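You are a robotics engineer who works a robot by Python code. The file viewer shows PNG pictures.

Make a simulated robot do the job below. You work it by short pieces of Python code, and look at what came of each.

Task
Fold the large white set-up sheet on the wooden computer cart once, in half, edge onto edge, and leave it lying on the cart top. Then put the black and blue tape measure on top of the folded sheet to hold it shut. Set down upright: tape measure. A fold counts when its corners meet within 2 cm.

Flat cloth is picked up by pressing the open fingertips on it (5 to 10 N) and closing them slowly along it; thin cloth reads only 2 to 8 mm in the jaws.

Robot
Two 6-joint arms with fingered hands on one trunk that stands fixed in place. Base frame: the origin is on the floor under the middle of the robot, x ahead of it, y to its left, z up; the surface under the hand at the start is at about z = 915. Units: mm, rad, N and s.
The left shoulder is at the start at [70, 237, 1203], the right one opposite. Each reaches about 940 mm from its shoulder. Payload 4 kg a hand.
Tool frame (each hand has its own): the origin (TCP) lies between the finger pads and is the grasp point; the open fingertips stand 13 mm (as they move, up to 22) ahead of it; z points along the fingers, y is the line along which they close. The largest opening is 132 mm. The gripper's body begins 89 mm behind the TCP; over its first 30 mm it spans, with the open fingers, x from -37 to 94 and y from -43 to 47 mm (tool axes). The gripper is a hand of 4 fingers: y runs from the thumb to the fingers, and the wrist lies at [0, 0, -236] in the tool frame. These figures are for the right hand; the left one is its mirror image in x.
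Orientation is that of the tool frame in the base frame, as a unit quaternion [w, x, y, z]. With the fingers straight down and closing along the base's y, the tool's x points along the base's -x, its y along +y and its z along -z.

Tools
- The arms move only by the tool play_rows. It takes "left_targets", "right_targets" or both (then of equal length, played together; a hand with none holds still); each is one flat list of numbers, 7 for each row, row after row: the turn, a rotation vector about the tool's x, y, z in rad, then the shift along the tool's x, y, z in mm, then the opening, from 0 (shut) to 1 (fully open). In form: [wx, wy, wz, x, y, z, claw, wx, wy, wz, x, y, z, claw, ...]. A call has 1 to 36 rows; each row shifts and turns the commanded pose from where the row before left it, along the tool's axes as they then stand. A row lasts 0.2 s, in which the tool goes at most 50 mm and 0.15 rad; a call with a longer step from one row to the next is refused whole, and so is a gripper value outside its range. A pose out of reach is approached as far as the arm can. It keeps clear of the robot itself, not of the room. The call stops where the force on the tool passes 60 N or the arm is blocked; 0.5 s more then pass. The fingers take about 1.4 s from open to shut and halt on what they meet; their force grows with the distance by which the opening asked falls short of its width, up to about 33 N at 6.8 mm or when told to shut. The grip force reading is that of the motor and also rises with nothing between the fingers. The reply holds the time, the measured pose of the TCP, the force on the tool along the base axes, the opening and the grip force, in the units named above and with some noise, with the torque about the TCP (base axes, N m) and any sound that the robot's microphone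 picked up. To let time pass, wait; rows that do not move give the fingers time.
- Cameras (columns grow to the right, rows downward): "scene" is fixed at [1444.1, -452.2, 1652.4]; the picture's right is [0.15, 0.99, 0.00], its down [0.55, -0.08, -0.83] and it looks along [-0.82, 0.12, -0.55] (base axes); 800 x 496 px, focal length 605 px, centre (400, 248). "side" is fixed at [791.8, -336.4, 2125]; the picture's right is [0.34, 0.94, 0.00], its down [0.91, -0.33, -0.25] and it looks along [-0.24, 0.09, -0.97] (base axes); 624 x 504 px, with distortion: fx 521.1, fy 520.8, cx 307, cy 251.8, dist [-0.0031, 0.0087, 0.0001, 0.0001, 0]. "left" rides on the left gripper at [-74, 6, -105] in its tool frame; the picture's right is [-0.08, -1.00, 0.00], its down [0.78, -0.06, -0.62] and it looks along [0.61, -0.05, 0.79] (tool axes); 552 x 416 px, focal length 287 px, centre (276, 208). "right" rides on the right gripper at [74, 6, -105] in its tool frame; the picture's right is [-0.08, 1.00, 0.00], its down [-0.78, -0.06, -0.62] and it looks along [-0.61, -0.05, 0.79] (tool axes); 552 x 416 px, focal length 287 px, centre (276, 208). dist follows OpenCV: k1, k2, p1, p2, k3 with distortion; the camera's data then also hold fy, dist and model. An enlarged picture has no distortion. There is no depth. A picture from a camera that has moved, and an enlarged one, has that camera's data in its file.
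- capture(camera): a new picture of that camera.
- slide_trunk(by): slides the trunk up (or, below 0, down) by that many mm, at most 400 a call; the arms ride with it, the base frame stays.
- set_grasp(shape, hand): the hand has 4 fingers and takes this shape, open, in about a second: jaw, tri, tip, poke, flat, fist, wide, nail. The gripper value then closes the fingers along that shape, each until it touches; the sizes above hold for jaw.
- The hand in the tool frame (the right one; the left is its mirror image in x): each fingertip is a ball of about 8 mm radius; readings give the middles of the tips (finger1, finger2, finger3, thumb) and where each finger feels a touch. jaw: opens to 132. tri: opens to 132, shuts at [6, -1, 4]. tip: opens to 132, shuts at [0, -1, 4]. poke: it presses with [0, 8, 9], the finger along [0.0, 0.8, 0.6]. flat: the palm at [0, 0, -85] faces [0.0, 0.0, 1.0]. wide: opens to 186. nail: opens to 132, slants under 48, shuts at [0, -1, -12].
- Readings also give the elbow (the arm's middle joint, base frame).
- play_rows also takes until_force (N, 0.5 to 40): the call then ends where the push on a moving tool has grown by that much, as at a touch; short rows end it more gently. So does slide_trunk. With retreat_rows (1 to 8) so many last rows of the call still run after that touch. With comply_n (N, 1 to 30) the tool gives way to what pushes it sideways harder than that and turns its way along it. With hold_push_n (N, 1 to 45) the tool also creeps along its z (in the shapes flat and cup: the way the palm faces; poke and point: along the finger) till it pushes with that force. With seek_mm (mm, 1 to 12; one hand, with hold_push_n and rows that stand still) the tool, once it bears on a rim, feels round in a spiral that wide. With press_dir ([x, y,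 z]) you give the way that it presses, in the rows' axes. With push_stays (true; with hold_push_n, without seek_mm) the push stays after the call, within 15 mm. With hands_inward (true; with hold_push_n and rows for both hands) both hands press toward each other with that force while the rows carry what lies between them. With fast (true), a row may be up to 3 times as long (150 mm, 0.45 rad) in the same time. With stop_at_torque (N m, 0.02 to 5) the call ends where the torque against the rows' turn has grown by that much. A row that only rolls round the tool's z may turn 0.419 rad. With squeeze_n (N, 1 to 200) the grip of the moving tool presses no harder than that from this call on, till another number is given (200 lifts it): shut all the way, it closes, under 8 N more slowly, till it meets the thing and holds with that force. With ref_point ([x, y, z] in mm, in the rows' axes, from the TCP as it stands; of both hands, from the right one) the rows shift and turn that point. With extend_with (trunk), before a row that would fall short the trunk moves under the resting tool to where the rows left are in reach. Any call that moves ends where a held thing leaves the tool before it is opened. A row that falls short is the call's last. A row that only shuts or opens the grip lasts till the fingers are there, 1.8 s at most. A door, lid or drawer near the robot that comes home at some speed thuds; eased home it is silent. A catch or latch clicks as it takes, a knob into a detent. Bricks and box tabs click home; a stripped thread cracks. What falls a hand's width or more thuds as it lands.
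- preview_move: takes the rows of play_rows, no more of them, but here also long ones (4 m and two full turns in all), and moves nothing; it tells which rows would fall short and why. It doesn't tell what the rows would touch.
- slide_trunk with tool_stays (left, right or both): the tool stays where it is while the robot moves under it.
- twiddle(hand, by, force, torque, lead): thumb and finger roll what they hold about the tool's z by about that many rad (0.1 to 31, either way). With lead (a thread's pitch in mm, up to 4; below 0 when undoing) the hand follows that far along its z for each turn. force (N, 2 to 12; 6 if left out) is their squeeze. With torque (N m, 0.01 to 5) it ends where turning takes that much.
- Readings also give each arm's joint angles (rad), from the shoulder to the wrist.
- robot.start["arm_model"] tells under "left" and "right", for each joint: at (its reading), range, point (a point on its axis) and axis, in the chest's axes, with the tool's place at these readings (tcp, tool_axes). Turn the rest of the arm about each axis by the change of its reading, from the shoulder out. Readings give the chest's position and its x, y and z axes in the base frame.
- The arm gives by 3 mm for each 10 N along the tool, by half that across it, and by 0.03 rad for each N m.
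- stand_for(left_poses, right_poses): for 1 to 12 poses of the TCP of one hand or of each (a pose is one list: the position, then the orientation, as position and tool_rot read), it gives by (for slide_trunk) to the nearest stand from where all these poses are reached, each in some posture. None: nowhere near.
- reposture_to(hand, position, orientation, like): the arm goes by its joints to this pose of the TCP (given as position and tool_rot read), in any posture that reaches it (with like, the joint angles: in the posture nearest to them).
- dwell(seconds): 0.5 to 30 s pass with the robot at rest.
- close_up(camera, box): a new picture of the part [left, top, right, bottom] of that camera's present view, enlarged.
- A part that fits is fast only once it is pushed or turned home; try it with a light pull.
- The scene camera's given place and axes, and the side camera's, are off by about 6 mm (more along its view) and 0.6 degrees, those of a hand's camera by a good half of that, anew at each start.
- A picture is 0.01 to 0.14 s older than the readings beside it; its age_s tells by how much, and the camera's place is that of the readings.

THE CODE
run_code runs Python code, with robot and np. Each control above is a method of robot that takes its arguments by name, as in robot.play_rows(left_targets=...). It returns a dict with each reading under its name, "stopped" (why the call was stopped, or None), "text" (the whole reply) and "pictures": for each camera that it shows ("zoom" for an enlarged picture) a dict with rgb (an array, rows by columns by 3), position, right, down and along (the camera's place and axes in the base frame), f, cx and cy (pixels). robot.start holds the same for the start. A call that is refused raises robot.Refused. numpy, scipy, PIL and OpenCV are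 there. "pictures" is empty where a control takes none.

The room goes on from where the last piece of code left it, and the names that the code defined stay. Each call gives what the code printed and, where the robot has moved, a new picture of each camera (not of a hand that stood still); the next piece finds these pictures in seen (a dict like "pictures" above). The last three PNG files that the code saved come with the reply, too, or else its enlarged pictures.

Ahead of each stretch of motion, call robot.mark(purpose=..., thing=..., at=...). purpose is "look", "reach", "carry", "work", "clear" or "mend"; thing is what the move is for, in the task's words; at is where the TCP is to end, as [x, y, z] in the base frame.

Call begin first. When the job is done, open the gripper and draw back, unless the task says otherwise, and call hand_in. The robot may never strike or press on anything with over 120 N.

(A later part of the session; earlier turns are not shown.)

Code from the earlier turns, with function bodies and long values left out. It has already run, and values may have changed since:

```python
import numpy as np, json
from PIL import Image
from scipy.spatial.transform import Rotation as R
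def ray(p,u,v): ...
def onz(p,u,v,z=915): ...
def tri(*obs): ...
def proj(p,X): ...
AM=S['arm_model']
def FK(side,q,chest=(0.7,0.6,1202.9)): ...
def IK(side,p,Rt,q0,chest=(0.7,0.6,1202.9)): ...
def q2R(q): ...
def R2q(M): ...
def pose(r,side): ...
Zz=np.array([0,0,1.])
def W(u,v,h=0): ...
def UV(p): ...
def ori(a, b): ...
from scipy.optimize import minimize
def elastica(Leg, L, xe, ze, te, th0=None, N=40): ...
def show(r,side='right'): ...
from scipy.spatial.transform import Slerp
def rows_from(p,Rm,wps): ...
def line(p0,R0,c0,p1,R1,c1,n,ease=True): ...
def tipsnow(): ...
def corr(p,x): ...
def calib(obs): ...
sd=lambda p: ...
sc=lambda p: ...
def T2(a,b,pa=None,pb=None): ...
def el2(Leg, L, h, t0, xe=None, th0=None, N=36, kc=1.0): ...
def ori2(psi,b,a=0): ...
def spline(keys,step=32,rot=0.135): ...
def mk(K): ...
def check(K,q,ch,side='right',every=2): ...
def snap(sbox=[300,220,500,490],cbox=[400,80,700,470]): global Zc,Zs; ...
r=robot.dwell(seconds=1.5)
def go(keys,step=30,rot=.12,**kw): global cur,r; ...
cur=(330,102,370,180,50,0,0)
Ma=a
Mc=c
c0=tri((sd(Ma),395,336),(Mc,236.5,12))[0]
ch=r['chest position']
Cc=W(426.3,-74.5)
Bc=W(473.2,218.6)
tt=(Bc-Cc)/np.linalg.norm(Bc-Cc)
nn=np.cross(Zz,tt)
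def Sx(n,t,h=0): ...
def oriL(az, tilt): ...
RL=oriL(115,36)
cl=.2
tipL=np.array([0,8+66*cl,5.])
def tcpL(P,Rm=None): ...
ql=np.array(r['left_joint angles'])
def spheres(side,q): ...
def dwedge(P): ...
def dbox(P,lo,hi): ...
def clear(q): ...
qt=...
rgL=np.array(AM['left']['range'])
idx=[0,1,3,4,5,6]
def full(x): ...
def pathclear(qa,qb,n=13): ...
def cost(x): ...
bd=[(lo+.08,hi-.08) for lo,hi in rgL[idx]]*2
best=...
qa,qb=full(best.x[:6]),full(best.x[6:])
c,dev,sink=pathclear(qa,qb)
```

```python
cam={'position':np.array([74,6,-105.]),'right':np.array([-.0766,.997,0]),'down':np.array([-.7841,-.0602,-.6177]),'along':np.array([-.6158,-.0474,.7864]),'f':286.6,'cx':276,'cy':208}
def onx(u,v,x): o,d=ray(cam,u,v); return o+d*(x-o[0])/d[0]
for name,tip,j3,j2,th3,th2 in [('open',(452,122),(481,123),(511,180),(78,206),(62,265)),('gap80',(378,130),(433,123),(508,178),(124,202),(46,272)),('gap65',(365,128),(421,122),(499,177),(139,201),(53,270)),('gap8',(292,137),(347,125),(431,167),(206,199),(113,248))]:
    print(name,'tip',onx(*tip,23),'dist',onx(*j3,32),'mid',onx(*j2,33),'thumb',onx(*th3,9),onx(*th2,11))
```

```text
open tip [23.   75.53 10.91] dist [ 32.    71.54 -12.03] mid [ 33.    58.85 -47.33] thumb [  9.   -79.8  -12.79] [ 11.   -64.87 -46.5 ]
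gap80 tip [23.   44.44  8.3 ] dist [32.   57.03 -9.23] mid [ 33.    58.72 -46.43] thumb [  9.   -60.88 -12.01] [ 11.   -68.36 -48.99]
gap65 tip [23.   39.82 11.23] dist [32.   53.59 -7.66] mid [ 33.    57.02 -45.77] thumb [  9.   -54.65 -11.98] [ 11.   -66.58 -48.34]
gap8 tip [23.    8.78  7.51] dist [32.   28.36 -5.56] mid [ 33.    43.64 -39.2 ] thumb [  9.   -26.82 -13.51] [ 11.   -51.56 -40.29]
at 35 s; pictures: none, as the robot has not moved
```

```python
RL=oriL(115,44); cl=.1; KN=np.array([0,31,-8.])
def tcpK(P,Rm=None): Rm=RL if Rm is None else Rm; return P+10*Zz-Rm@KN
pa,Ra,_=FK('left',qa,ch); pb,Rb,_=FK('left',qb,ch)
pl,Rl=pose(r,'left')
wA=line(pl,Rl,1,pa,Ra,cl,7)
q=ql.copy()
for p_,R_,c_ in wA: q,e=IK('left',p_,R_,q,ch); print('A',q,round(e,1),np.round(clear(q)))
hov=tcpK(Sx(-25,-5,45))
def bez(p0,p1,p2,R0,R2,c0,c2,n):
    sl=Slerp([0,1],R.from_matrix([R0,R2])); o=[]
    for i in range(1,n+1):
        t=i/n; s=min(1,.5*t+.5*(3*t*t-2*t**3)); o.append(((1-s)**2*p0+2*s*(1-s)*p1+s*s*p2,sl(s).as_matrix(),c0+(c2-c0)*s))
    return o
wC=bez(pb,np.array([580,60,1030.]),hov,Rb,RL,cl,cl,14); q=qb.copy()
sr=spheres('right',np.array(r['right_joint angles']))
for p_,R_,c_ in wC:
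    q,e=IK('left',p_,R_,q,ch); print('C',p_.round(),q,round(e,1),np.round(clear(q)),round(min(np.linalg.norm(a-b)-ka-kb for a,ka in spheres('left',q) for b,kb in sr)))
print(robot.preview_move(left_targets=rows_from(pl,Rl,wA))['text'])
```

```text
A [-0.18  2.45  0.    2.13 -0.82  0.95 -1.15] 0.0 [ 39. 211. 440.]
A [-0.18  2.44  0.    2.17 -0.81  0.86 -1.09] 0.0 [ 56. 207. 427.]
A [-0.18  2.43  0.    2.23 -0.81  0.76 -1.01] 0.0 [ 77. 202. 412.]
A [-0.19  2.43  0.    2.29 -0.83  0.63 -0.92] 0.0 [100. 196. 397.]
A [-0.21  2.44  0.    2.34 -0.86  0.49 -0.83] 0.0 [112. 188. 384.]
A [-0.24  2.46  0.    2.39 -0.91  0.36 -0.72] 0.0 [118. 181. 373.]
A [-0.27  2.48  0.    2.42 -0.97  0.26 -0.63] 0.0 [123. 175. 366.]
C [ 465.  181. 1171.] [ 0.29  0.4   0.    2.37 -2.15  1.97 -0.51] 0.0 [149. 136. 295.] 373
C [ 479.  166. 1154.] [ 0.28  0.28  0.    2.32 -2.28  2.   -0.6 ] 0.0 [166. 106. 269.] 354
C [ 495.  149. 1136.] [ 0.27  0.16  0.    2.26 -2.4   2.   -0.71] 0.0 [187.  78. 238.] 333
C [ 512.  129. 1116.] [ 0.26  0.05  0.    2.18 -2.51  1.97 -0.8 ] 0.0 [205.  55. 204.] 309
C [ 531.  107. 1096.] [ 0.26 -0.04  0.    2.1  -2.6   1.92 -0.88] 0.0 [225.  40. 169.] 283
C [ 550.   85. 1076.] [ 0.26 -0.11  0.    2.01 -2.67  1.86 -0.94] 0.0 [244.  36. 133.] 259
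C [ 568.   62. 1057.] [ 0.28 -0.17  0.    1.91 -2.72  1.79 -0.98] 0.0 [263.  39.  99.] 235
C [ 586.   40. 1041.] [ 0.3  -0.21  0.    1.81 -2.75  1.72 -1.  ] 0.0 [277.  47.  67.] 215
C [ 602.   18. 1026.] [ 0.32 -0.24  0.    1.71 -2.77  1.65 -1.02] 0.0 [290.  57.  39.] 197
C [ 617.   -3. 1014.] [ 0.35 -0.27  0.    1.61 -2.78  1.58 -1.03] 0.0 [302.  68.  18.] 182
C [ 631.  -22. 1004.] [ 0.38 -0.29  0.    1.52 -2.78  1.52 -1.04] 0.0 [312.  78.   6.] 170
C [642. -38. 996.] [ 0.41 -0.3   0.    1.43 -2.78  1.46 -1.04] 0.0 [321.  88.  -2.] 159
C [651. -52. 990.] [ 0.44 -0.31  0.    1.36 -2.78  1.42 -1.04] 0.0 [328.  96.  -8.] 149
C [658. -63. 986.] [ 0.47 -0.32  0.    1.31 -2.77  1.38 -1.04] 0.0 [333. 103. -13.] 142
every row is in reach
left fingertips at the last pose, as now bent (base frame): [[443.0, 303.0, 1181.0], [422.0, 295.0, 1177.0], [400.0, 288.0, 1173.0], [456.0, 163.0, 1239.0]]
at 35 s; pictures: scene, side
```

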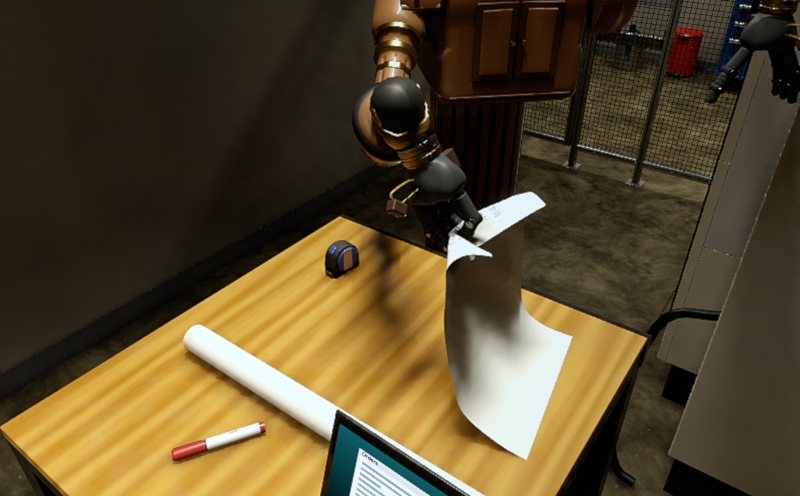

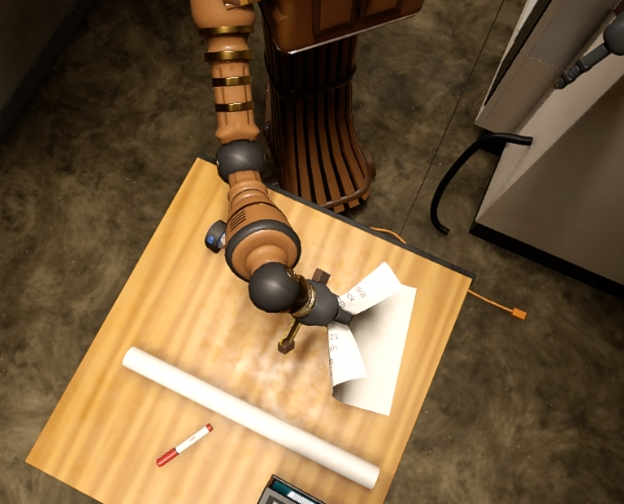

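```python
robot.mark(purpose='reach',thing='set-up sheet',at=[float(x) for x in tcpK(Sx(-32,21,0))])
r=robot.play_rows(left_targets=rows_from(pl,Rl,wA)); show(r,'left')
qn=np.array(r['left_joint angles']); c,dev,sink=pathclear(qn,qb); print(c.min(axis=0),dev,sink)
if c[:,0].min()>70 and r['stopped'] is None:
    r=robot.reposture_to(hand='left',position=[float(x) for x in pb],orientation=[float(x) for x in R2q(Rb)],like=[float(x) for x in qb]); show(r,'left')
```

```text
t 36.5 stopped None uvh [ 449.93 -410.55  297.9 ] z [ 0.3  -0.34 -0.89] F [-0.4, -1.2, -0.9] T [0.0, 0.01, 0.01] gap 30.9 grip 0.0
  q [-0.269, 2.505, 0.0, 2.421, -0.916, 0.246, -0.663] tips [[-23.0, 17.0, 7.0], [0.2, 17.2, 6.5], [22.7, 16.8, 5.2], [0.6, -33.1, 4.0]] chest [-0.8, -0.1, 1402.4]
[ 85.87 154.97 316.05] 37.07957892344606 3.413325663598016
Traceback (most recent call last):
  File "code40", line 6, in <module>
    r=robot.reposture_to(hand='left',position=[float(x) for x in pb],orientation=[float(x) for x in R2q(Rb)],like=[float(x) for x in qb]); show(r,'left')
Refused: it found no way there; nothing moved
at 37 s; pictures: scene, left, side
```

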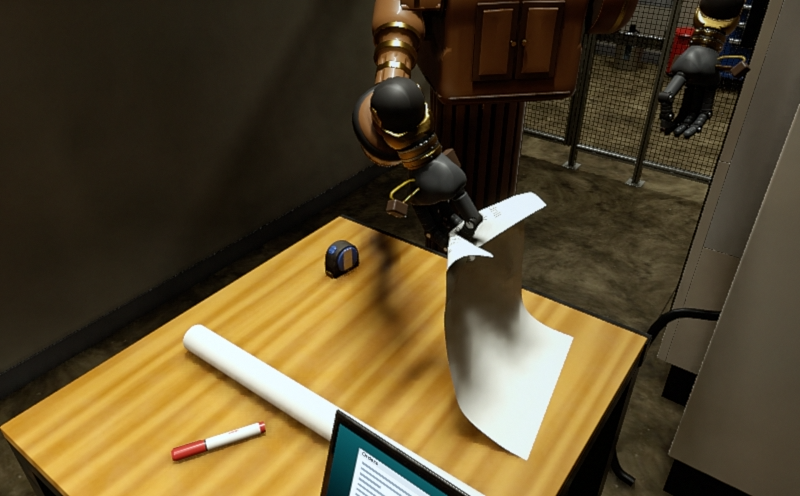

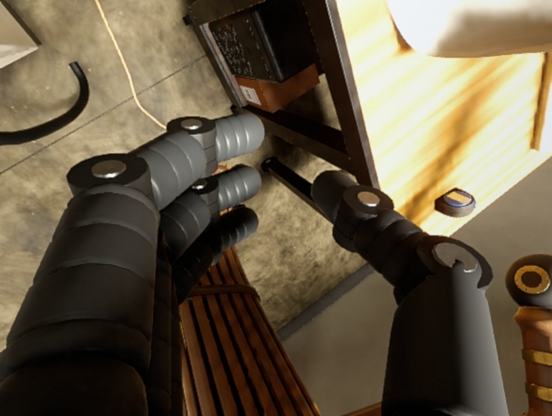

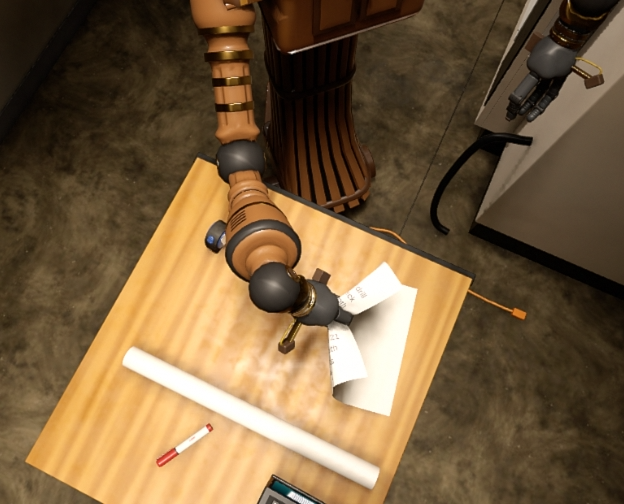

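```python
pl,Rl=pose(r,'left')
def pv(p_,R_): return robot.preview_move(left_targets=rows_from(pl,Rl,[(p_,R_,cl)]))['text']
print(pv(pb,Rb)); print()
for q in ([0.1,0.4,0,2.3,-2.05,1.65,-0.6],[0.0,0.2,0,2.25,-2.2,1.6,-0.7],[0.2,0.0,0,2.1,-2.4,1.7,-0.85]):
    q=np.array(q); p_,R_,_=FK('left',q,ch); c,dev,sink=pathclear(qn,q); print(q,p_,R_[:,2],c.min(axis=0),dev,sink); print(pv(p_,R_)); print()
print(pv(hov,RL))
```

```text
left hand would fall short: row 1 (row 1: joint 2 at its end (1 is at the shoulder); short by 15.0 mm and 0.052 rad; another posture of the arm reaches the last pose; with extend_with the robot looks for a place from which the rows are in reach)
left fingertips at the last pose, as now bent (base frame): [[472.0, 212.0, 1173.0], [451.0, 203.0, 1170.0], [431.0, 194.0, 1166.0], [460.0, 175.0, 1191.0]]

[ 0.1   0.4   0.    2.3  -2.05  1.65 -0.6 ] [ 463.82  140.29 1131.35] [ 0.32 -0.66 -0.68] [ 80.03 126.24 234.26] 38.072608116489654 0.0
left hand would fall short: row 1 (row 1: joint 2 at its end (1 is at the shoulder); short by 88.0 mm and 0.297 rad; another posture of the arm reaches the last pose; with extend_with the robot looks for a place from which the rows are in reach)
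left fingertips at the last pose, as now bent (base frame): [[482.0, 157.0, 1116.0], [461.0, 148.0, 1115.0], [440.0, 139.0, 1114.0], [469.0, 125.0, 1144.0]]

[ 0.    0.2   0.    2.25 -2.2   1.6  -0.7 ] [ 468.16  105.   1089.83] [ 0.35 -0.7  -0.63] [ 78.14  66.32 184.51] 51.291640568928 0.0
left hand would fall short: row 1 (row 1: joint 2 at its end (1 is at the shoulder); short by 141.0 mm and 0.401 rad; another posture of the arm reaches the last pose; with extend_with the robot looks for a place from which the rows are in reach)
left fingertips at the last pose, as now bent (base frame): [[486.0, 121.0, 1073.0], [465.0, 111.0, 1073.0], [445.0, 101.0, 1073.0], [475.0, 92.0, 1103.0]]

[ 0.2   0.    0.    2.1  -2.4   1.7  -0.85] [ 539.35   78.12 1112.95] [ 0.39 -0.67 -0.63] [ 62.78  34.74 147.42] 82.94557263122434 4.3703997509767305
left hand would fall short: row 1 (row 1: joint 2 at its end (1 is at the shoulder); short by 188.0 mm and 0.401 rad; another posture of the arm reaches the last pose; with extend_with the robot looks for a place from which the rows are in reach)
left fingertips at the last pose, as now bent (base frame): [[559.0, 95.0, 1099.0], [538.0, 85.0, 1096.0], [517.0, 75.0, 1094.0], [544.0, 64.0, 1126.0]]

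left hand would fall short: row 1 (row 1: joint 2 at its end (1 is at the shoulder); short by 419.0 mm and 0.384 rad; the last pose is in reach with the trunk moved by -600.0 mm; with extend_with the robot looks for a place from which the rows are in reach)
left fingertips at the last pose, as now bent (base frame): [[675.0, -45.0, 970.0], [654.0, -55.0, 970.0], [633.0, -64.0, 970.0], [665.0, -77.0, 997.0]]
at 37 s; pictures: scene, side
```

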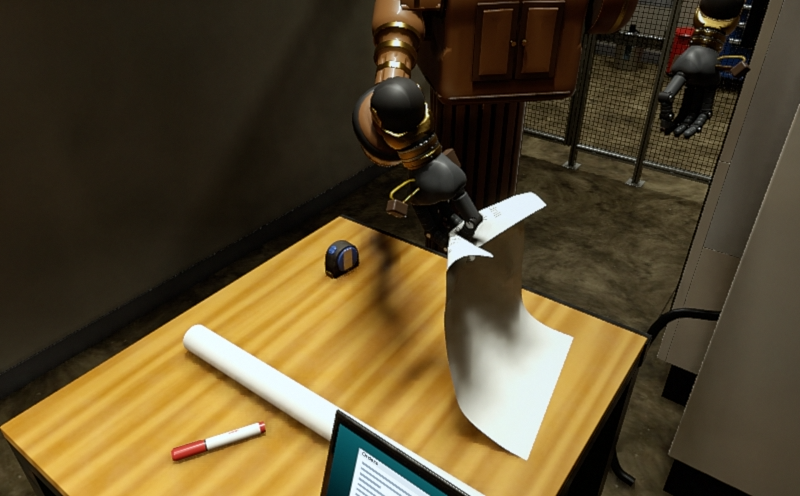

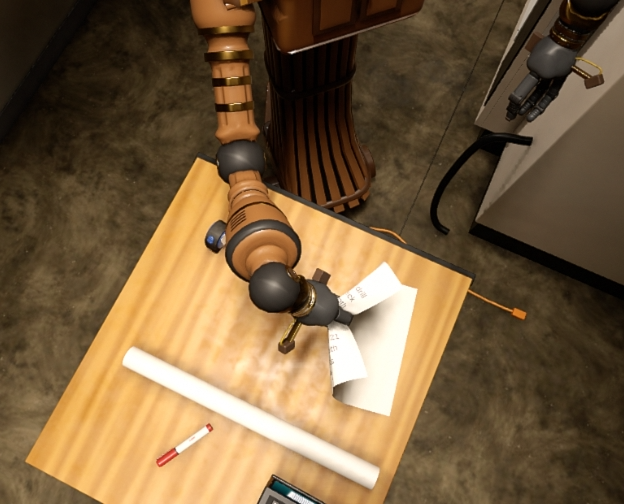

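```python
def P7(p_,R_): return [float(x) for x in (*p_,*R2q(R_))]
def sf(**k):
    o=robot.stand_for(**k); return o.get('by',o['text'])
o=robot.stand_for(left_poses=[P7(hov,RL)]); print({k:v for k,v in o.items() if k!='pictures'})
for az,ti in [(115,44),(105,44),(95,44),(105,52),(95,52),(95,60),(105,60)]:
    Rm=oriL(az,ti); out=[]
    for P in [Sx(-32,21,0),Sx(-32,21,45),Sx(-50,70,0),Sx(-50,70,60)]:
        qt,e=IK('left',tcpK(P,Rm),Rm,[.6,-.3,0,1.1,-2.4,1.3,-1.5],ch)
        out.append((sf(left_poses=[P7(tcpK(P,Rm),Rm)]),round(qt[0],2),round(qt[1],2)))
    print(az,ti,out)
```

```text
{'stopped': None, 'text': 'by: -600.0', 'by': -600.0}
115 44 [(-500.0, np.float64(0.53), np.float64(-0.32)), (-400.0, np.float64(0.53), np.float64(-0.34)), (-500.0, np.float64(0.7), np.float64(-0.35)), (-400.0, np.float64(0.68), np.float64(-0.38))]
105 44 [(-400.0, np.float64(0.61), np.float64(-0.28)), (-400.0, np.float64(0.61), np.float64(-0.3)), (-400.0, np.float64(0.81), np.float64(-0.32)), (-400.0, np.float64(0.77), np.float64(-0.34))]
95 44 [(-300.0, np.float64(0.71), np.float64(-0.26)), (-300.0, np.float64(0.69), np.float64(-0.28)), (-300.0, np.float64(1.03), np.float64(-0.29)), (-300.0, np.float64(0.89), np.float64(-0.31))]
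105 52 [(-400.0, np.float64(0.57), np.float64(-0.24)), (-300.0, np.float64(0.57), np.float64(-0.26)), (-400.0, np.float64(0.76), np.float64(-0.28)), (-400.0, np.float64(0.71), np.float64(-0.31))]
95 52 [(-300.0, np.float64(0.69), np.float64(-0.22)), (-200.0, np.float64(0.67), np.float64(-0.23)), (-300.0, np.float64(1.01), np.float64(-0.26)), (-200.0, np.float64(0.85), np.float64(-0.28))]
95 60 [(-300.0, np.float64(0.69), np.float64(-0.18)), (-300.0, np.float64(0.66), np.float64(-0.19)), (-300.0, np.float64(0.97), np.float64(-0.22)), (-200.0, np.float64(0.83), np.float64(-0.24))]
105 60 [(-300.0, np.float64(0.55), np.float64(-0.2)), (-300.0, np.float64(0.54), np.float64(-0.22)), (-400.0, np.float64(0.74), np.float64(-0.25)), (-300.0, np.float64(0.68), np.float64(-0.27))]
at 37 s; pictures: scene, side
```

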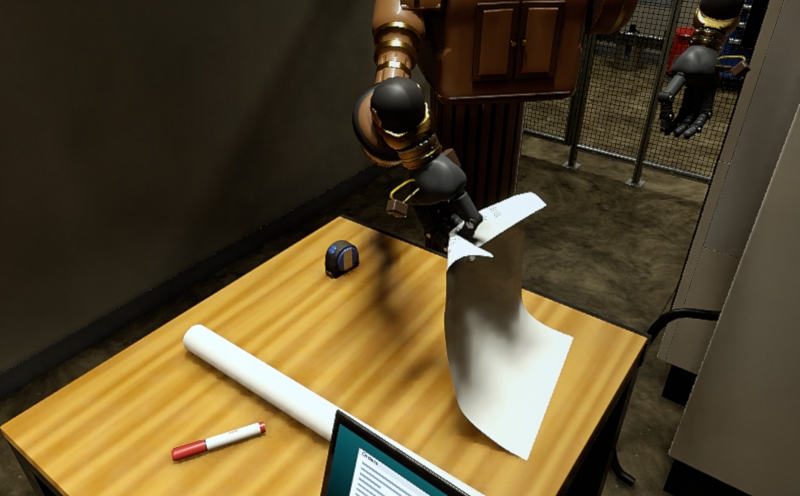

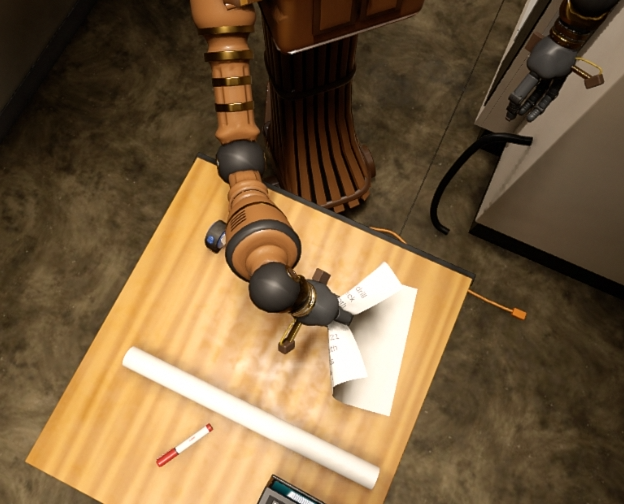

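```python
for q1 in [0.3,0.5,0.7,0.9,1.1,1.3,1.5]:
    lo,hi=-0.42,0.1
    for it in range(6):
        m=(lo+hi)/2; p_,R_,_=FK('left',np.array([q1,m,0,0.9,-2.5,1.1,-1.1]),ch)
        if sf(left_poses=[P7(p_,R_)])==0: hi=m
        else: lo=m
    print(q1,round(hi,3))
```

```text
0.3 -0.16
0.5 0.1
0.7 0.1
0.9 0.1
1.1 -0.371
1.3 -0.412
1.5 -0.412
at 37 s; pictures: scene, side
```

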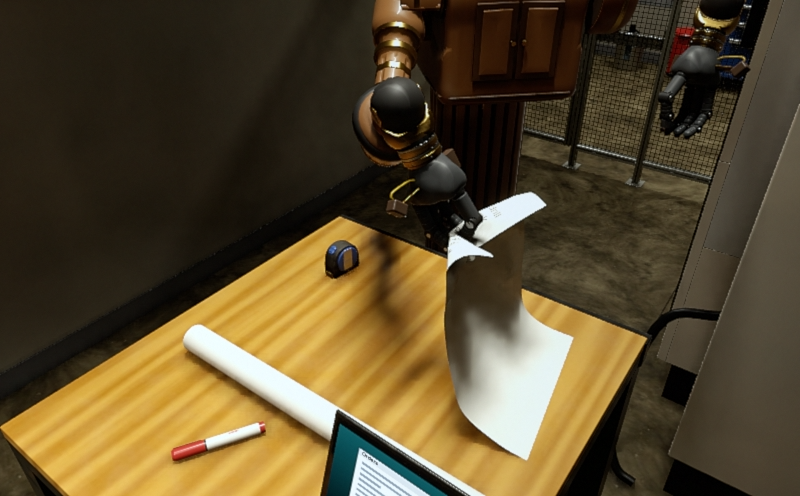

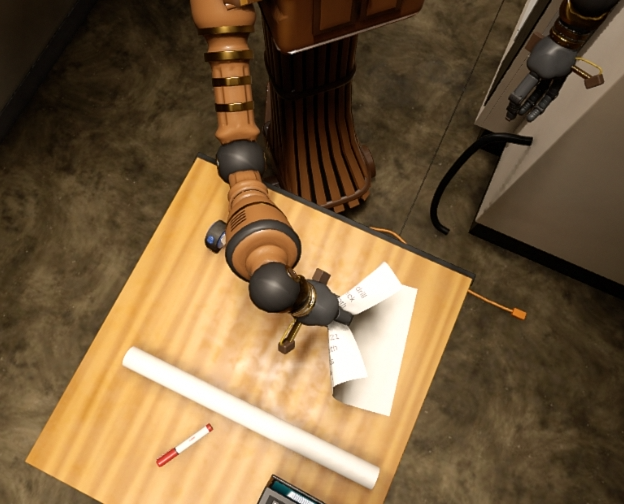

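```python
for q5,q6 in [(-2.5,1.1),(-2.2,1.3)]:
  print('q5,q6',q5,q6,' columns q2 = .2,.05,-.1,-.15,-.2,-.25,-.3,-.35')
  for q1 in [0.3,0.5,0.7,0.9,1.1]:
    row=[]
    for q2 in [.2,.05,-.1,-.15,-.2,-.25,-.3,-.35]:
        p_,R_,_=FK('left',np.array([q1,q2,0,1.0,q5,q6,-1.1]),ch); row.append(sf(left_poses=[P7(p_,R_)]))
    print(q1,row)
print(robot.stand_for(right_poses=[P7(*pose(r,'right'))])['text'], robot.stand_for(right_poses=[P7(W(396,80,25),ori2(189,25,-2))])['text'])
```

```text
q5,q6 -2.5 1.1  columns q2 = .2,.05,-.1,-.15,-.2,-.25,-.3,-.35
0.3 [-200.0, -200.0, -200.0, 0.0, None, None, None, -800.0]
0.5 [-200.0, -200.0, -200.0, -200.0, -400.0, -500.0, -500.0, -600.0]
0.7 [-200.0, -200.0, -200.0, -200.0, -200.0, -200.0, -300.0, -400.0]
0.9 [-100.0, -100.0, -100.0, -100.0, -100.0, -100.0, -100.0, -100.0]
1.1 [0.0, 0.0, 0.0, 0.0, 0.0, 0.0, 0.0, 0.0]
q5,q6 -2.2 1.3  columns q2 = .2,.05,-.1,-.15,-.2,-.25,-.3,-.35
0.3 [-200.0, -200.0, -200.0, 0.0, -800.0, -700.0, -800.0, -800.0]
0.5 [-200.0, -200.0, -200.0, -200.0, -400.0, -500.0, -500.0, -600.0]
0.7 [-200.0, -200.0, -200.0, -200.0, -200.0, -200.0, -300.0, -400.0]
0.9 [-100.0, -100.0, -100.0, -100.0, -100.0, -100.0, -100.0, -100.0]
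1.1 [0.0, 0.0, 0.0, 0.0, 0.0, 0.0, 0.0, 0.0]
by: 0.0 by: -200.0
at 37 s; pictures: scene, side
```

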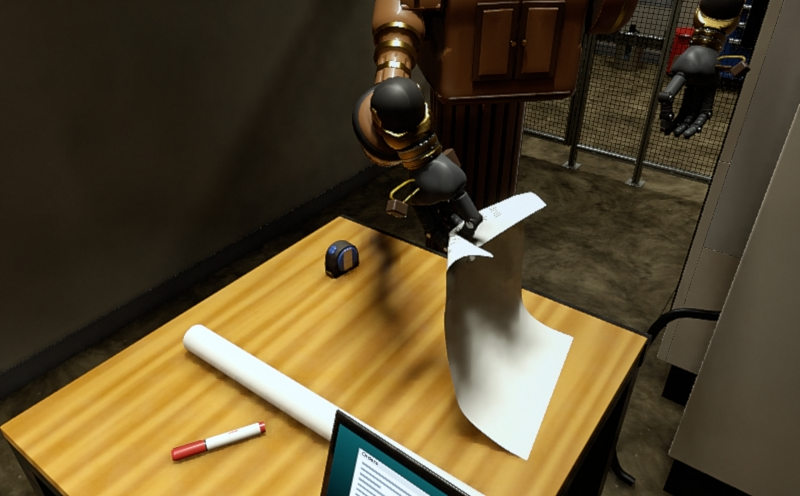

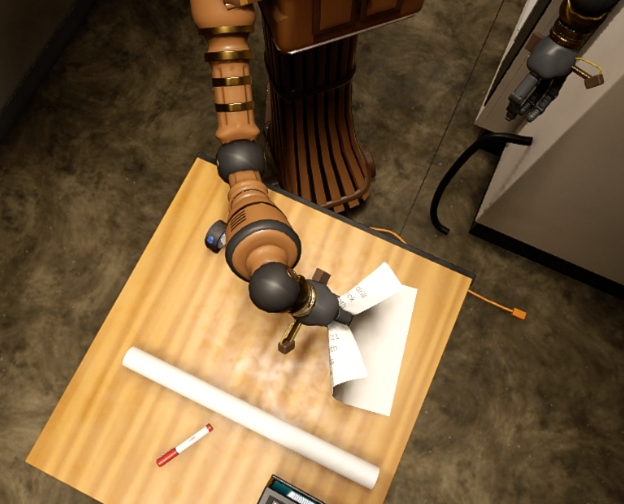

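```python
print('old pinch',robot.stand_for(right_poses=[P7(W(52,149,14),ori(0,0))])['text'])
p,Rm=pose(r,'right')
K=spline([cur,(300,95,150,183,22,-4,0),(320,92,80,187,22,-2,0),(396,80,25,189,25,-2,0)])
print(robot.preview_move(right_targets=rows_from(p,Rm,mk(K)))['text'])
tab={0.5:{-.15:-200,-.2:-400,-.25:-500,-.3:-500,-.35:-600},0.7:{-.25:-200,-.3:-300,-.35:-400},0.9:{-.35:-100},0.3:{-.1:-200,-.2:-800,-.25:-700}}
for q1,d in tab.items():
    for q2,by in d.items():
        q=np.array([q1,q2,0,1.0,-2.2,1.3,-1.1]); p_,R_,_=FK('left',q,ch)
        qo,e=IK('left',p_,R_,q,(0,0,1402.4+by)); qx,e2=IK('left',p_,R_,q,(0,0,1502.4+by))
        print(q1,q2,by,'ok',qo[[0,1,3]],round(e),'not',qx[[0,1,3]],round(e2))
```

```text
old pinch by: -100.0
every row is in reach
right fingertips at the last pose, as now bent (base frame): [[777.0, -155.0, 944.0], [749.0, -156.0, 924.0], [739.0, -129.0, 942.0], [752.0, -150.0, 939.0]]
0.5 -0.15 -200 ok [ 0.57 -0.2   1.47] 0 not [ 0.5  -0.18  1.3 ] 0
0.5 -0.2 -400 ok [ 0.91 -0.29  1.54] 0 not [ 0.72 -0.29  1.54] 0
0.5 -0.25 -500 ok [ 1.15 -0.33  1.42] 0 not [ 0.92 -0.35  1.52] 0
0.5 -0.3 -500 ok [ 1.16 -0.38  1.4 ] 0 not [ 0.94 -0.4   1.48] 5
0.5 -0.35 -600 ok [ 1.46 -0.38  1.15] 0 not [ 1.21 -0.4   1.31] 12
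0.7 -0.25 -200 ok [ 0.89 -0.29  1.26] 0 not [ 0.76 -0.28  1.18] 0
0.7 -0.3 -300 ok [ 1.08 -0.34  1.22] 0 not [ 0.9  -0.35  1.24] 0
0.7 -0.35 -400 ok [ 1.34 -0.36  1.06] 0 not [ 1.1  -0.39  1.2 ] 0
0.9 -0.35 -100 ok [ 1.04 -0.36  1.05] 0 not [ 0.9  -0.35  1.  ] 0
0.3 -0.1 -200 ok [ 0.26 -0.16  1.64] 0 not [ 0.23 -0.13  1.39] 0
0.3 -0.2 -800 ok [ 1.57 -0.24  1.34] 0 not [ 1.28 -0.3   1.6 ] 3
0.3 -0.25 -700 ok [ 1.3  -0.37  1.56] 0 not [ 1.04 -0.4   1.71] 9
at 37 s; pictures: scene, side
```

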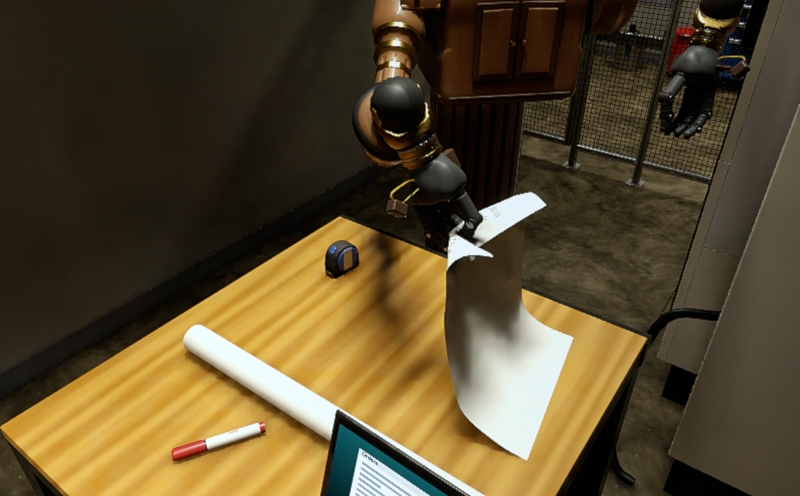

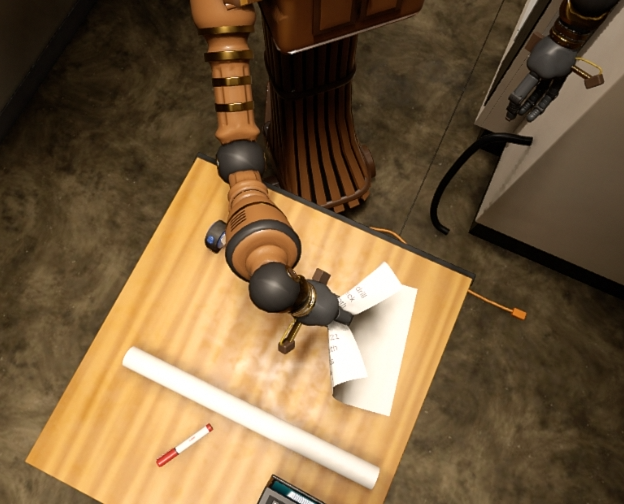

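```python
qb=np.array([0.1,0.4,0,2.3,-2.05,1.65,-0.6]); pb,Rb,_=FK('left',qb,ch)
try:
    r=robot.reposture_to(hand='left',position=[float(x) for x in pb],orientation=[float(x) for x in R2q(Rb)],like=[float(x) for x in qb]); show(r,'left')
except robot.Refused as e: print('refused',e)
```

```text
refused it found no way there; nothing moved
at 37 s; pictures: scene, side
```

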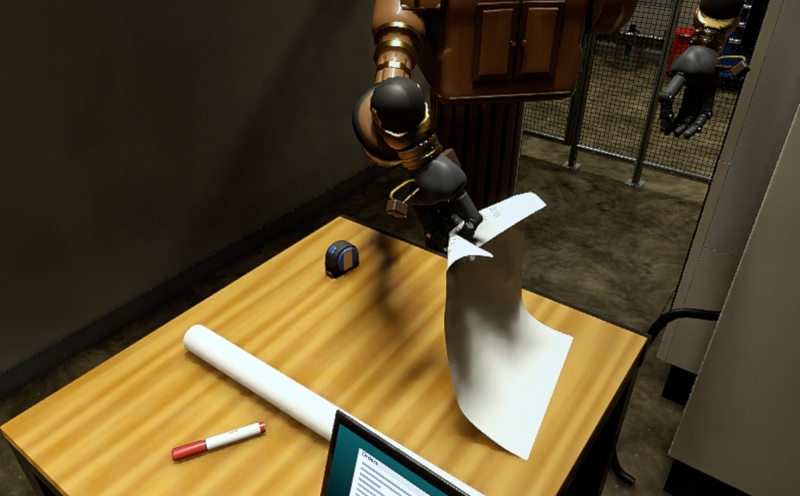

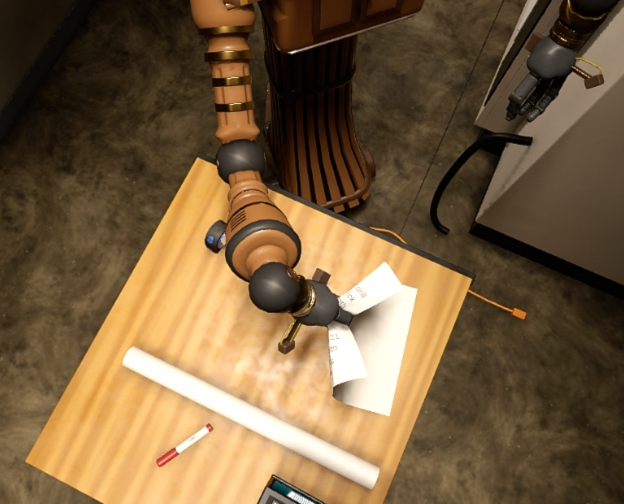

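```python
from PIL import ImageDraw
b=robot.close_up(camera='scene',box=[620,0,800,130])['pictures']['zoom']; im=Image.fromarray((255*(b['rgb']/255.)**.6).astype('uint8')); d=ImageDraw.Draw(im)
for z in range(900,1700,100):
    x,y=proj(sc(b),[25,678,z]); d.ellipse([x-3,y-3,x+3,y+3],fill='red'); d.text((x+5,y),str(z),fill='red')
    x,y=proj(sc(b),[416,501,z]); d.ellipse([x-3,y-3,x+3,y+3],fill='cyan'); d.text((x+5,y),str(z),fill='cyan')
for t in np.linspace(0,1,11):
    e=FK('left',qn+(qb-qn)*t,ch)[2][3]; x,y=proj(sc(b),e); d.ellipse([x-3,y-3,x+3,y+3],fill='lime'); print(e.round())
im.save('z0.png')
a=robot.close_up(camera='side',box=[460,0,624,150])['pictures']['zoom']; im=Image.fromarray((255*(a['rgb']/255.)**.7).astype('uint8')); d=ImageDraw.Draw(im)
for z in range(200,1700,100):
    x,y=proj(sd(a),[25,678,z]); d.ellipse([x-3,y-3,x+3,y+3],fill='red'); d.text((x+5,y),str(z),fill='red')
    x,y=proj(sd(a),[416,501,z]); d.ellipse([x-3,y-3,x+3,y+3],fill='cyan'); d.text((x+5,y),str(z),fill='cyan')
im.save('z1.png')
```

```text
[ 176.  450. 1672.]
[ 154.  505. 1626.]
[ 134.  549. 1569.]
[ 117.  579. 1503.]
[ 104.  594. 1432.]
[  97.  593. 1358.]
[  95.  576. 1286.]
[  99.  544. 1218.]
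[ 107.  499. 1159.]
[ 119.  442. 1112.]
[ 134.  376. 1077.]
at 37 s; pictures: z0.png, z1.png
```

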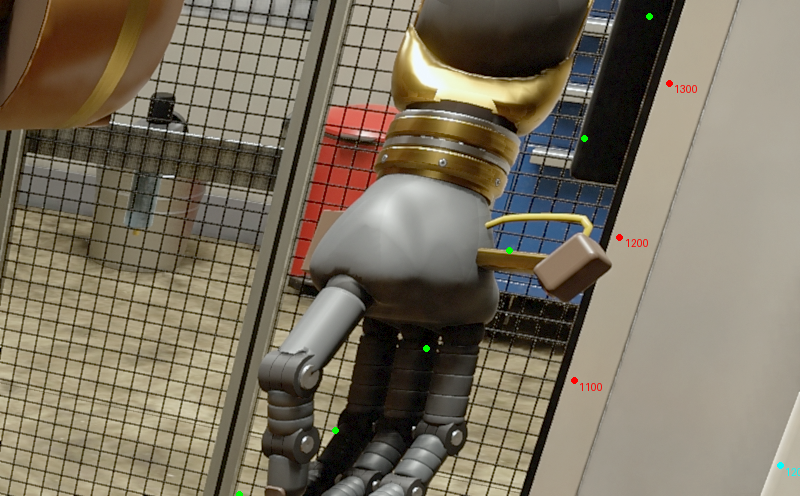

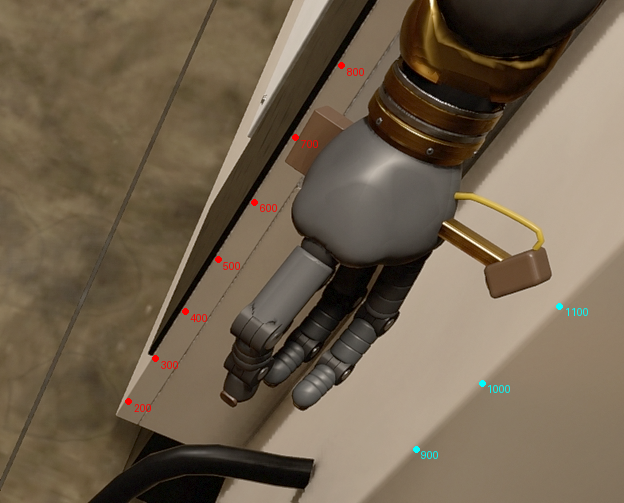

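```python
def repo(q):
    global r
    p_,R_,_=FK('left',np.array(q),ch)
    try:
        r=robot.reposture_to(hand='left',position=[float(x) for x in p_],orientation=[float(x) for x in R2q(R_)],like=[float(x) for x in q]); show(r,'left'); print(r['left_elbow']); return True
    except robot.Refused as e: print('refused',np.round(q,2),e); return False
for t in [.75,.6,.4,.25]:
    q=qn+(qb-qn)*t
    if repo(q): break
```

```text
refused [ 0.01  0.93  0.    2.33 -1.77  1.3  -0.62] it found no way there; nothing moved
t 40.8 stopped None uvh [ 452.11 -413.05  249.5 ] z [ 0.31 -0.58 -0.75] F [-0.4, -0.1, 0.6] T [-0.02, -0.01, 0.0] gap 11.5 grip 0.1
  q [-0.049, 1.243, 0.0, 2.349, -1.595, 1.089, -0.628] tips [[-23.1, 13.8, 5.7], [0.4, 14.3, 4.9], [23.2, 14.0, 5.1], [0.2, -16.1, 4.6]] chest [-0.4, -0.2, 1402.4]
[96.7, 578.0, 1288.7]
at 41 s; pictures: scene, left, side
```

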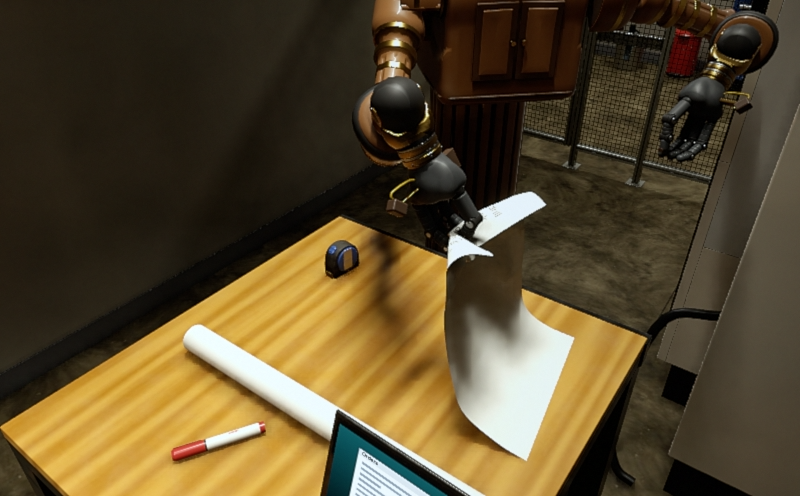

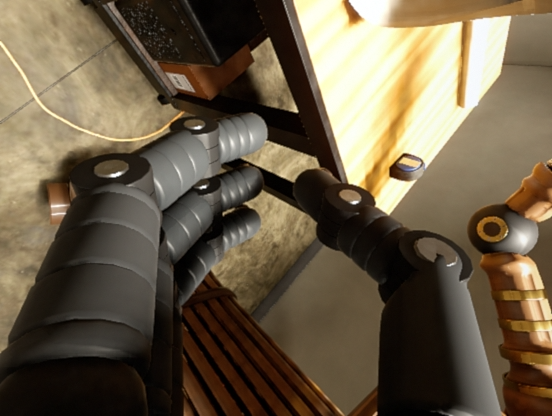

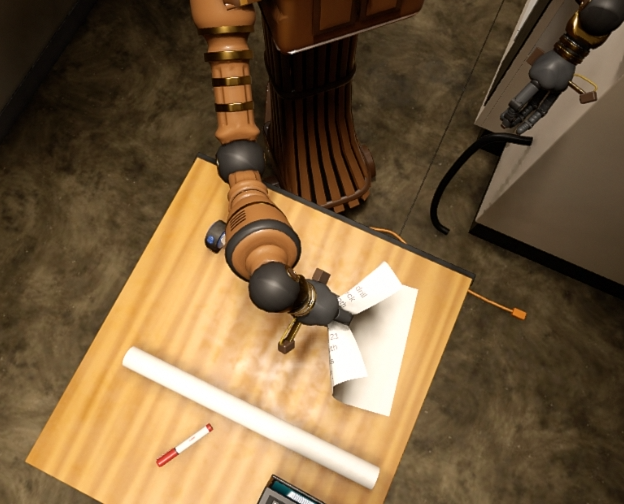

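```python
pl,Rl=pose(r,'left'); qn=np.array(r['left_joint angles'])
def mkC(az,ti,via=np.array([620,120,1050.]),n=15):
    Rm=oriL(az,ti); hov=tcpK(Sx(-15,12,40),Rm); return Rm,bez(pl,via,hov,Rl,Rm,cl,cl,n)
for az,ti in [(95,58),(100,58),(95,54)]:
    Rm,w=mkC(az,ti); q=qn.copy(); print(az,ti)
    ext=[(tcpK(Sx(-28,27,0),Rm),Rm,cl),(tcpK(Sx(-28,27,30),Rm),Rm,cl),(tcpK(Sx(-45,70,50),Rm),Rm,cl),(tcpK(Sx(-45,70,0),Rm),Rm,cl)]
    for i,(p_,R_,c_) in enumerate(w+ext):
        q,e=IK('left',p_,R_,q,ch)
        if az==95 and ti==58 or i>=len(w)-1: print('  ',p_.round(),q,round(e,1),np.round(clear(q)))
    print(robot.preview_move(left_targets=rows_from(pl,Rl,w+ext))['text'])
```

```text
95 58
   [ 452.  224. 1155.] [ 0.05  0.97  0.    2.3  -1.7   1.33 -0.66] 0.0 [ 89. 221. 306.]
   [ 470.  212. 1144.] [ 0.12  0.77  0.    2.24 -1.8   1.49 -0.71] 0.0 [ 89. 207. 281.]
   [ 490.  197. 1131.] [ 0.17  0.6   0.    2.16 -1.89  1.6  -0.78] 0.0 [ 95. 188. 251.]
   [ 512.  180. 1116.] [ 0.22  0.45  0.    2.08 -1.98  1.67 -0.86] 0.0 [107. 158. 219.]
   [ 534.  160. 1101.] [ 0.26  0.33  0.    1.98 -2.05  1.71 -0.93] 0.0 [123. 135. 184.]
   [ 556.  138. 1086.] [ 0.3   0.23  0.    1.88 -2.12  1.72 -1.01] 0.0 [138. 119. 149.]
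   [ 577.  115. 1070.] [ 0.34  0.15  0.    1.77 -2.18  1.71 -1.08] 0.0 [156. 111. 114.]
   [ 596.   90. 1056.] [ 0.38  0.08  0.    1.65 -2.22  1.69 -1.15] 0.0 [175. 109.  80.]
   [ 613.   65. 1042.] [ 0.42  0.02  0.    1.54 -2.25  1.65 -1.21] 0.0 [194. 112.  50.]
   [ 628.   40. 1029.] [ 0.47 -0.03  0.    1.42 -2.27  1.61 -1.26] 0.0 [214. 119.  25.]
   [ 640.   15. 1017.] [ 0.51 -0.07  0.    1.3  -2.28  1.57 -1.31] 0.0 [232. 127.  11.]
   [ 650.   -8. 1007.] [ 0.55 -0.1   0.    1.19 -2.29  1.53 -1.36] 0.0 [247. 137.  -0.]
   [658. -29. 999.] [ 0.59 -0.13  0.    1.08 -2.28  1.48 -1.4 ] 0.0 [257. 147.  -9.]
   [664. -48. 992.] [ 0.63 -0.15  0.    0.99 -2.28  1.44 -1.44] 0.0 [266. 156. -17.]
   [668. -62. 987.] [ 0.66 -0.17  0.    0.91 -2.27  1.41 -1.47] 0.0 [272. 164. -22.]
   [673. -81. 947.] [ 0.73 -0.18  0.    0.66 -2.24  1.28 -1.6 ] 0.0 [273. 178. -40.]
   [673. -81. 977.] [ 0.7  -0.19  0.    0.8  -2.28  1.35 -1.5 ] 0.0 [279. 171. -32.]
   [ 698. -120.  997.] [ 0.86 -0.24  0.    0.55 -2.27  1.25 -1.54] 0.0 [286. 204. -12.]
   [ 698. -120.  947.] [ 0.98 -0.23  0.    0.18 -2.15  1.07 -1.76] 6.7 [279. 219. -37.]
left hand would fall short: row 19 (row 19: the arm is stretched; short by 16.0 mm and 0.0 rad; the last pose is in reach with the trunk moved by -50.0 mm; with extend_with the robot looks for a place from which the rows are in reach)
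left fingertips at the last pose, as now bent (base frame): [[721.0, -114.0, 932.0], [698.0, -116.0, 932.0], [675.0, -118.0, 932.0], [699.0, -131.0, 958.0]]
100 58
   [670. -62. 987.] [ 0.6  -0.18  0.    1.01 -2.3   1.36 -1.39] 0.0 [277. 147. -22.]
   [675. -81. 947.] [ 0.65 -0.19  0.    0.79 -2.28  1.25 -1.5 ] 0.0 [283. 159. -40.]
   [675. -81. 977.] [ 0.63 -0.2   0.    0.91 -2.31  1.31 -1.42] 0.0 [288. 154. -32.]
   [ 700. -119.  997.] [ 0.77 -0.25  0.    0.72 -2.32  1.23 -1.43] 0.0 [295. 185. -12.]
   [ 700. -119.  947.] [ 0.88 -0.23  0.    0.37 -2.2   1.07 -1.64] 0.0 [284. 203. -40.]
every row is in reach
left fingertips at the last pose, as now bent (base frame): [[722.0, -112.0, 932.0], [699.0, -116.0, 932.0], [677.0, -120.0, 932.0], [702.0, -131.0, 958.0]]
95 54
   [668. -64. 985.] [ 0.66 -0.19  0.    0.93 -2.36  1.43 -1.43] 0.0 [279. 164. -21.]
   [673. -83. 945.] [ 0.73 -0.2   0.    0.69 -2.34  1.29 -1.54] 0.0 [280. 177. -37.]
   [673. -83. 975.] [ 0.7  -0.21  0.    0.83 -2.37  1.37 -1.46] 0.0 [285. 172. -31.]
   [ 698. -121.  995.] [ 0.87 -0.26  0.    0.57 -2.36  1.26 -1.48] 0.0 [292. 204. -11.]
   [ 698. -121.  945.] [ 1.   -0.24  0.    0.18 -2.24  1.06 -1.7 ] 5.2 [283. 221. -35.]
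left hand would fall short: row 19 (row 19: the arm is stretched; short by 10.0 mm and 0.0 rad; the last pose is in reach with the trunk moved by -50.0 mm; with extend_with the robot looks for a place from which the rows are in reach)
left fingertips at the last pose, as now bent (base frame): [[721.0, -115.0, 931.0], [698.0, -117.0, 931.0], [675.0, -119.0, 931.0], [699.0, -134.0, 956.0]]
at 41 s; pictures: scene, side
```

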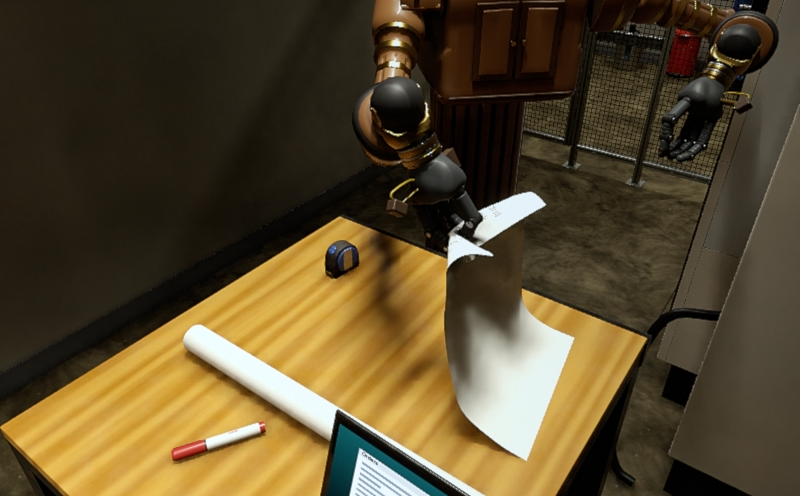

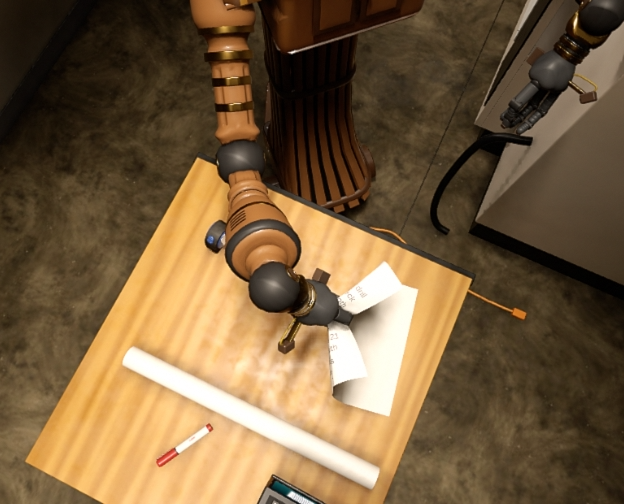

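```python
RL,w=mkC(100,57)
robot.mark(purpose='reach',thing='set-up sheet',at=[float(x) for x in tcpK(Sx(-28,27,0))])
r=robot.play_rows(left_targets=rows_from(pl,Rl,w)); show(r,'left')
snap([300,200,500,430],[420,200,700,480])
```

```text
t 44.3 stopped None uvh [396.07 -40.79  71.  ] z [ 0.15 -0.83 -0.55] F [-0.2, 0.2, 0.1] T [0.01, 0.02, 0.01] gap 11.5 grip 0.1
  q [0.592, -0.188, 0.0, 1.026, -2.33, 1.374, -1.372] tips [[-23.1, 13.8, 5.7], [0.4, 14.3, 4.9], [23.2, 14.0, 5.1], [0.2, -16.1, 4.6]] chest [-0.3, -0.2, 1402.4]
at 44 s; pictures: scene, left, side, z2.png, z0.png
```

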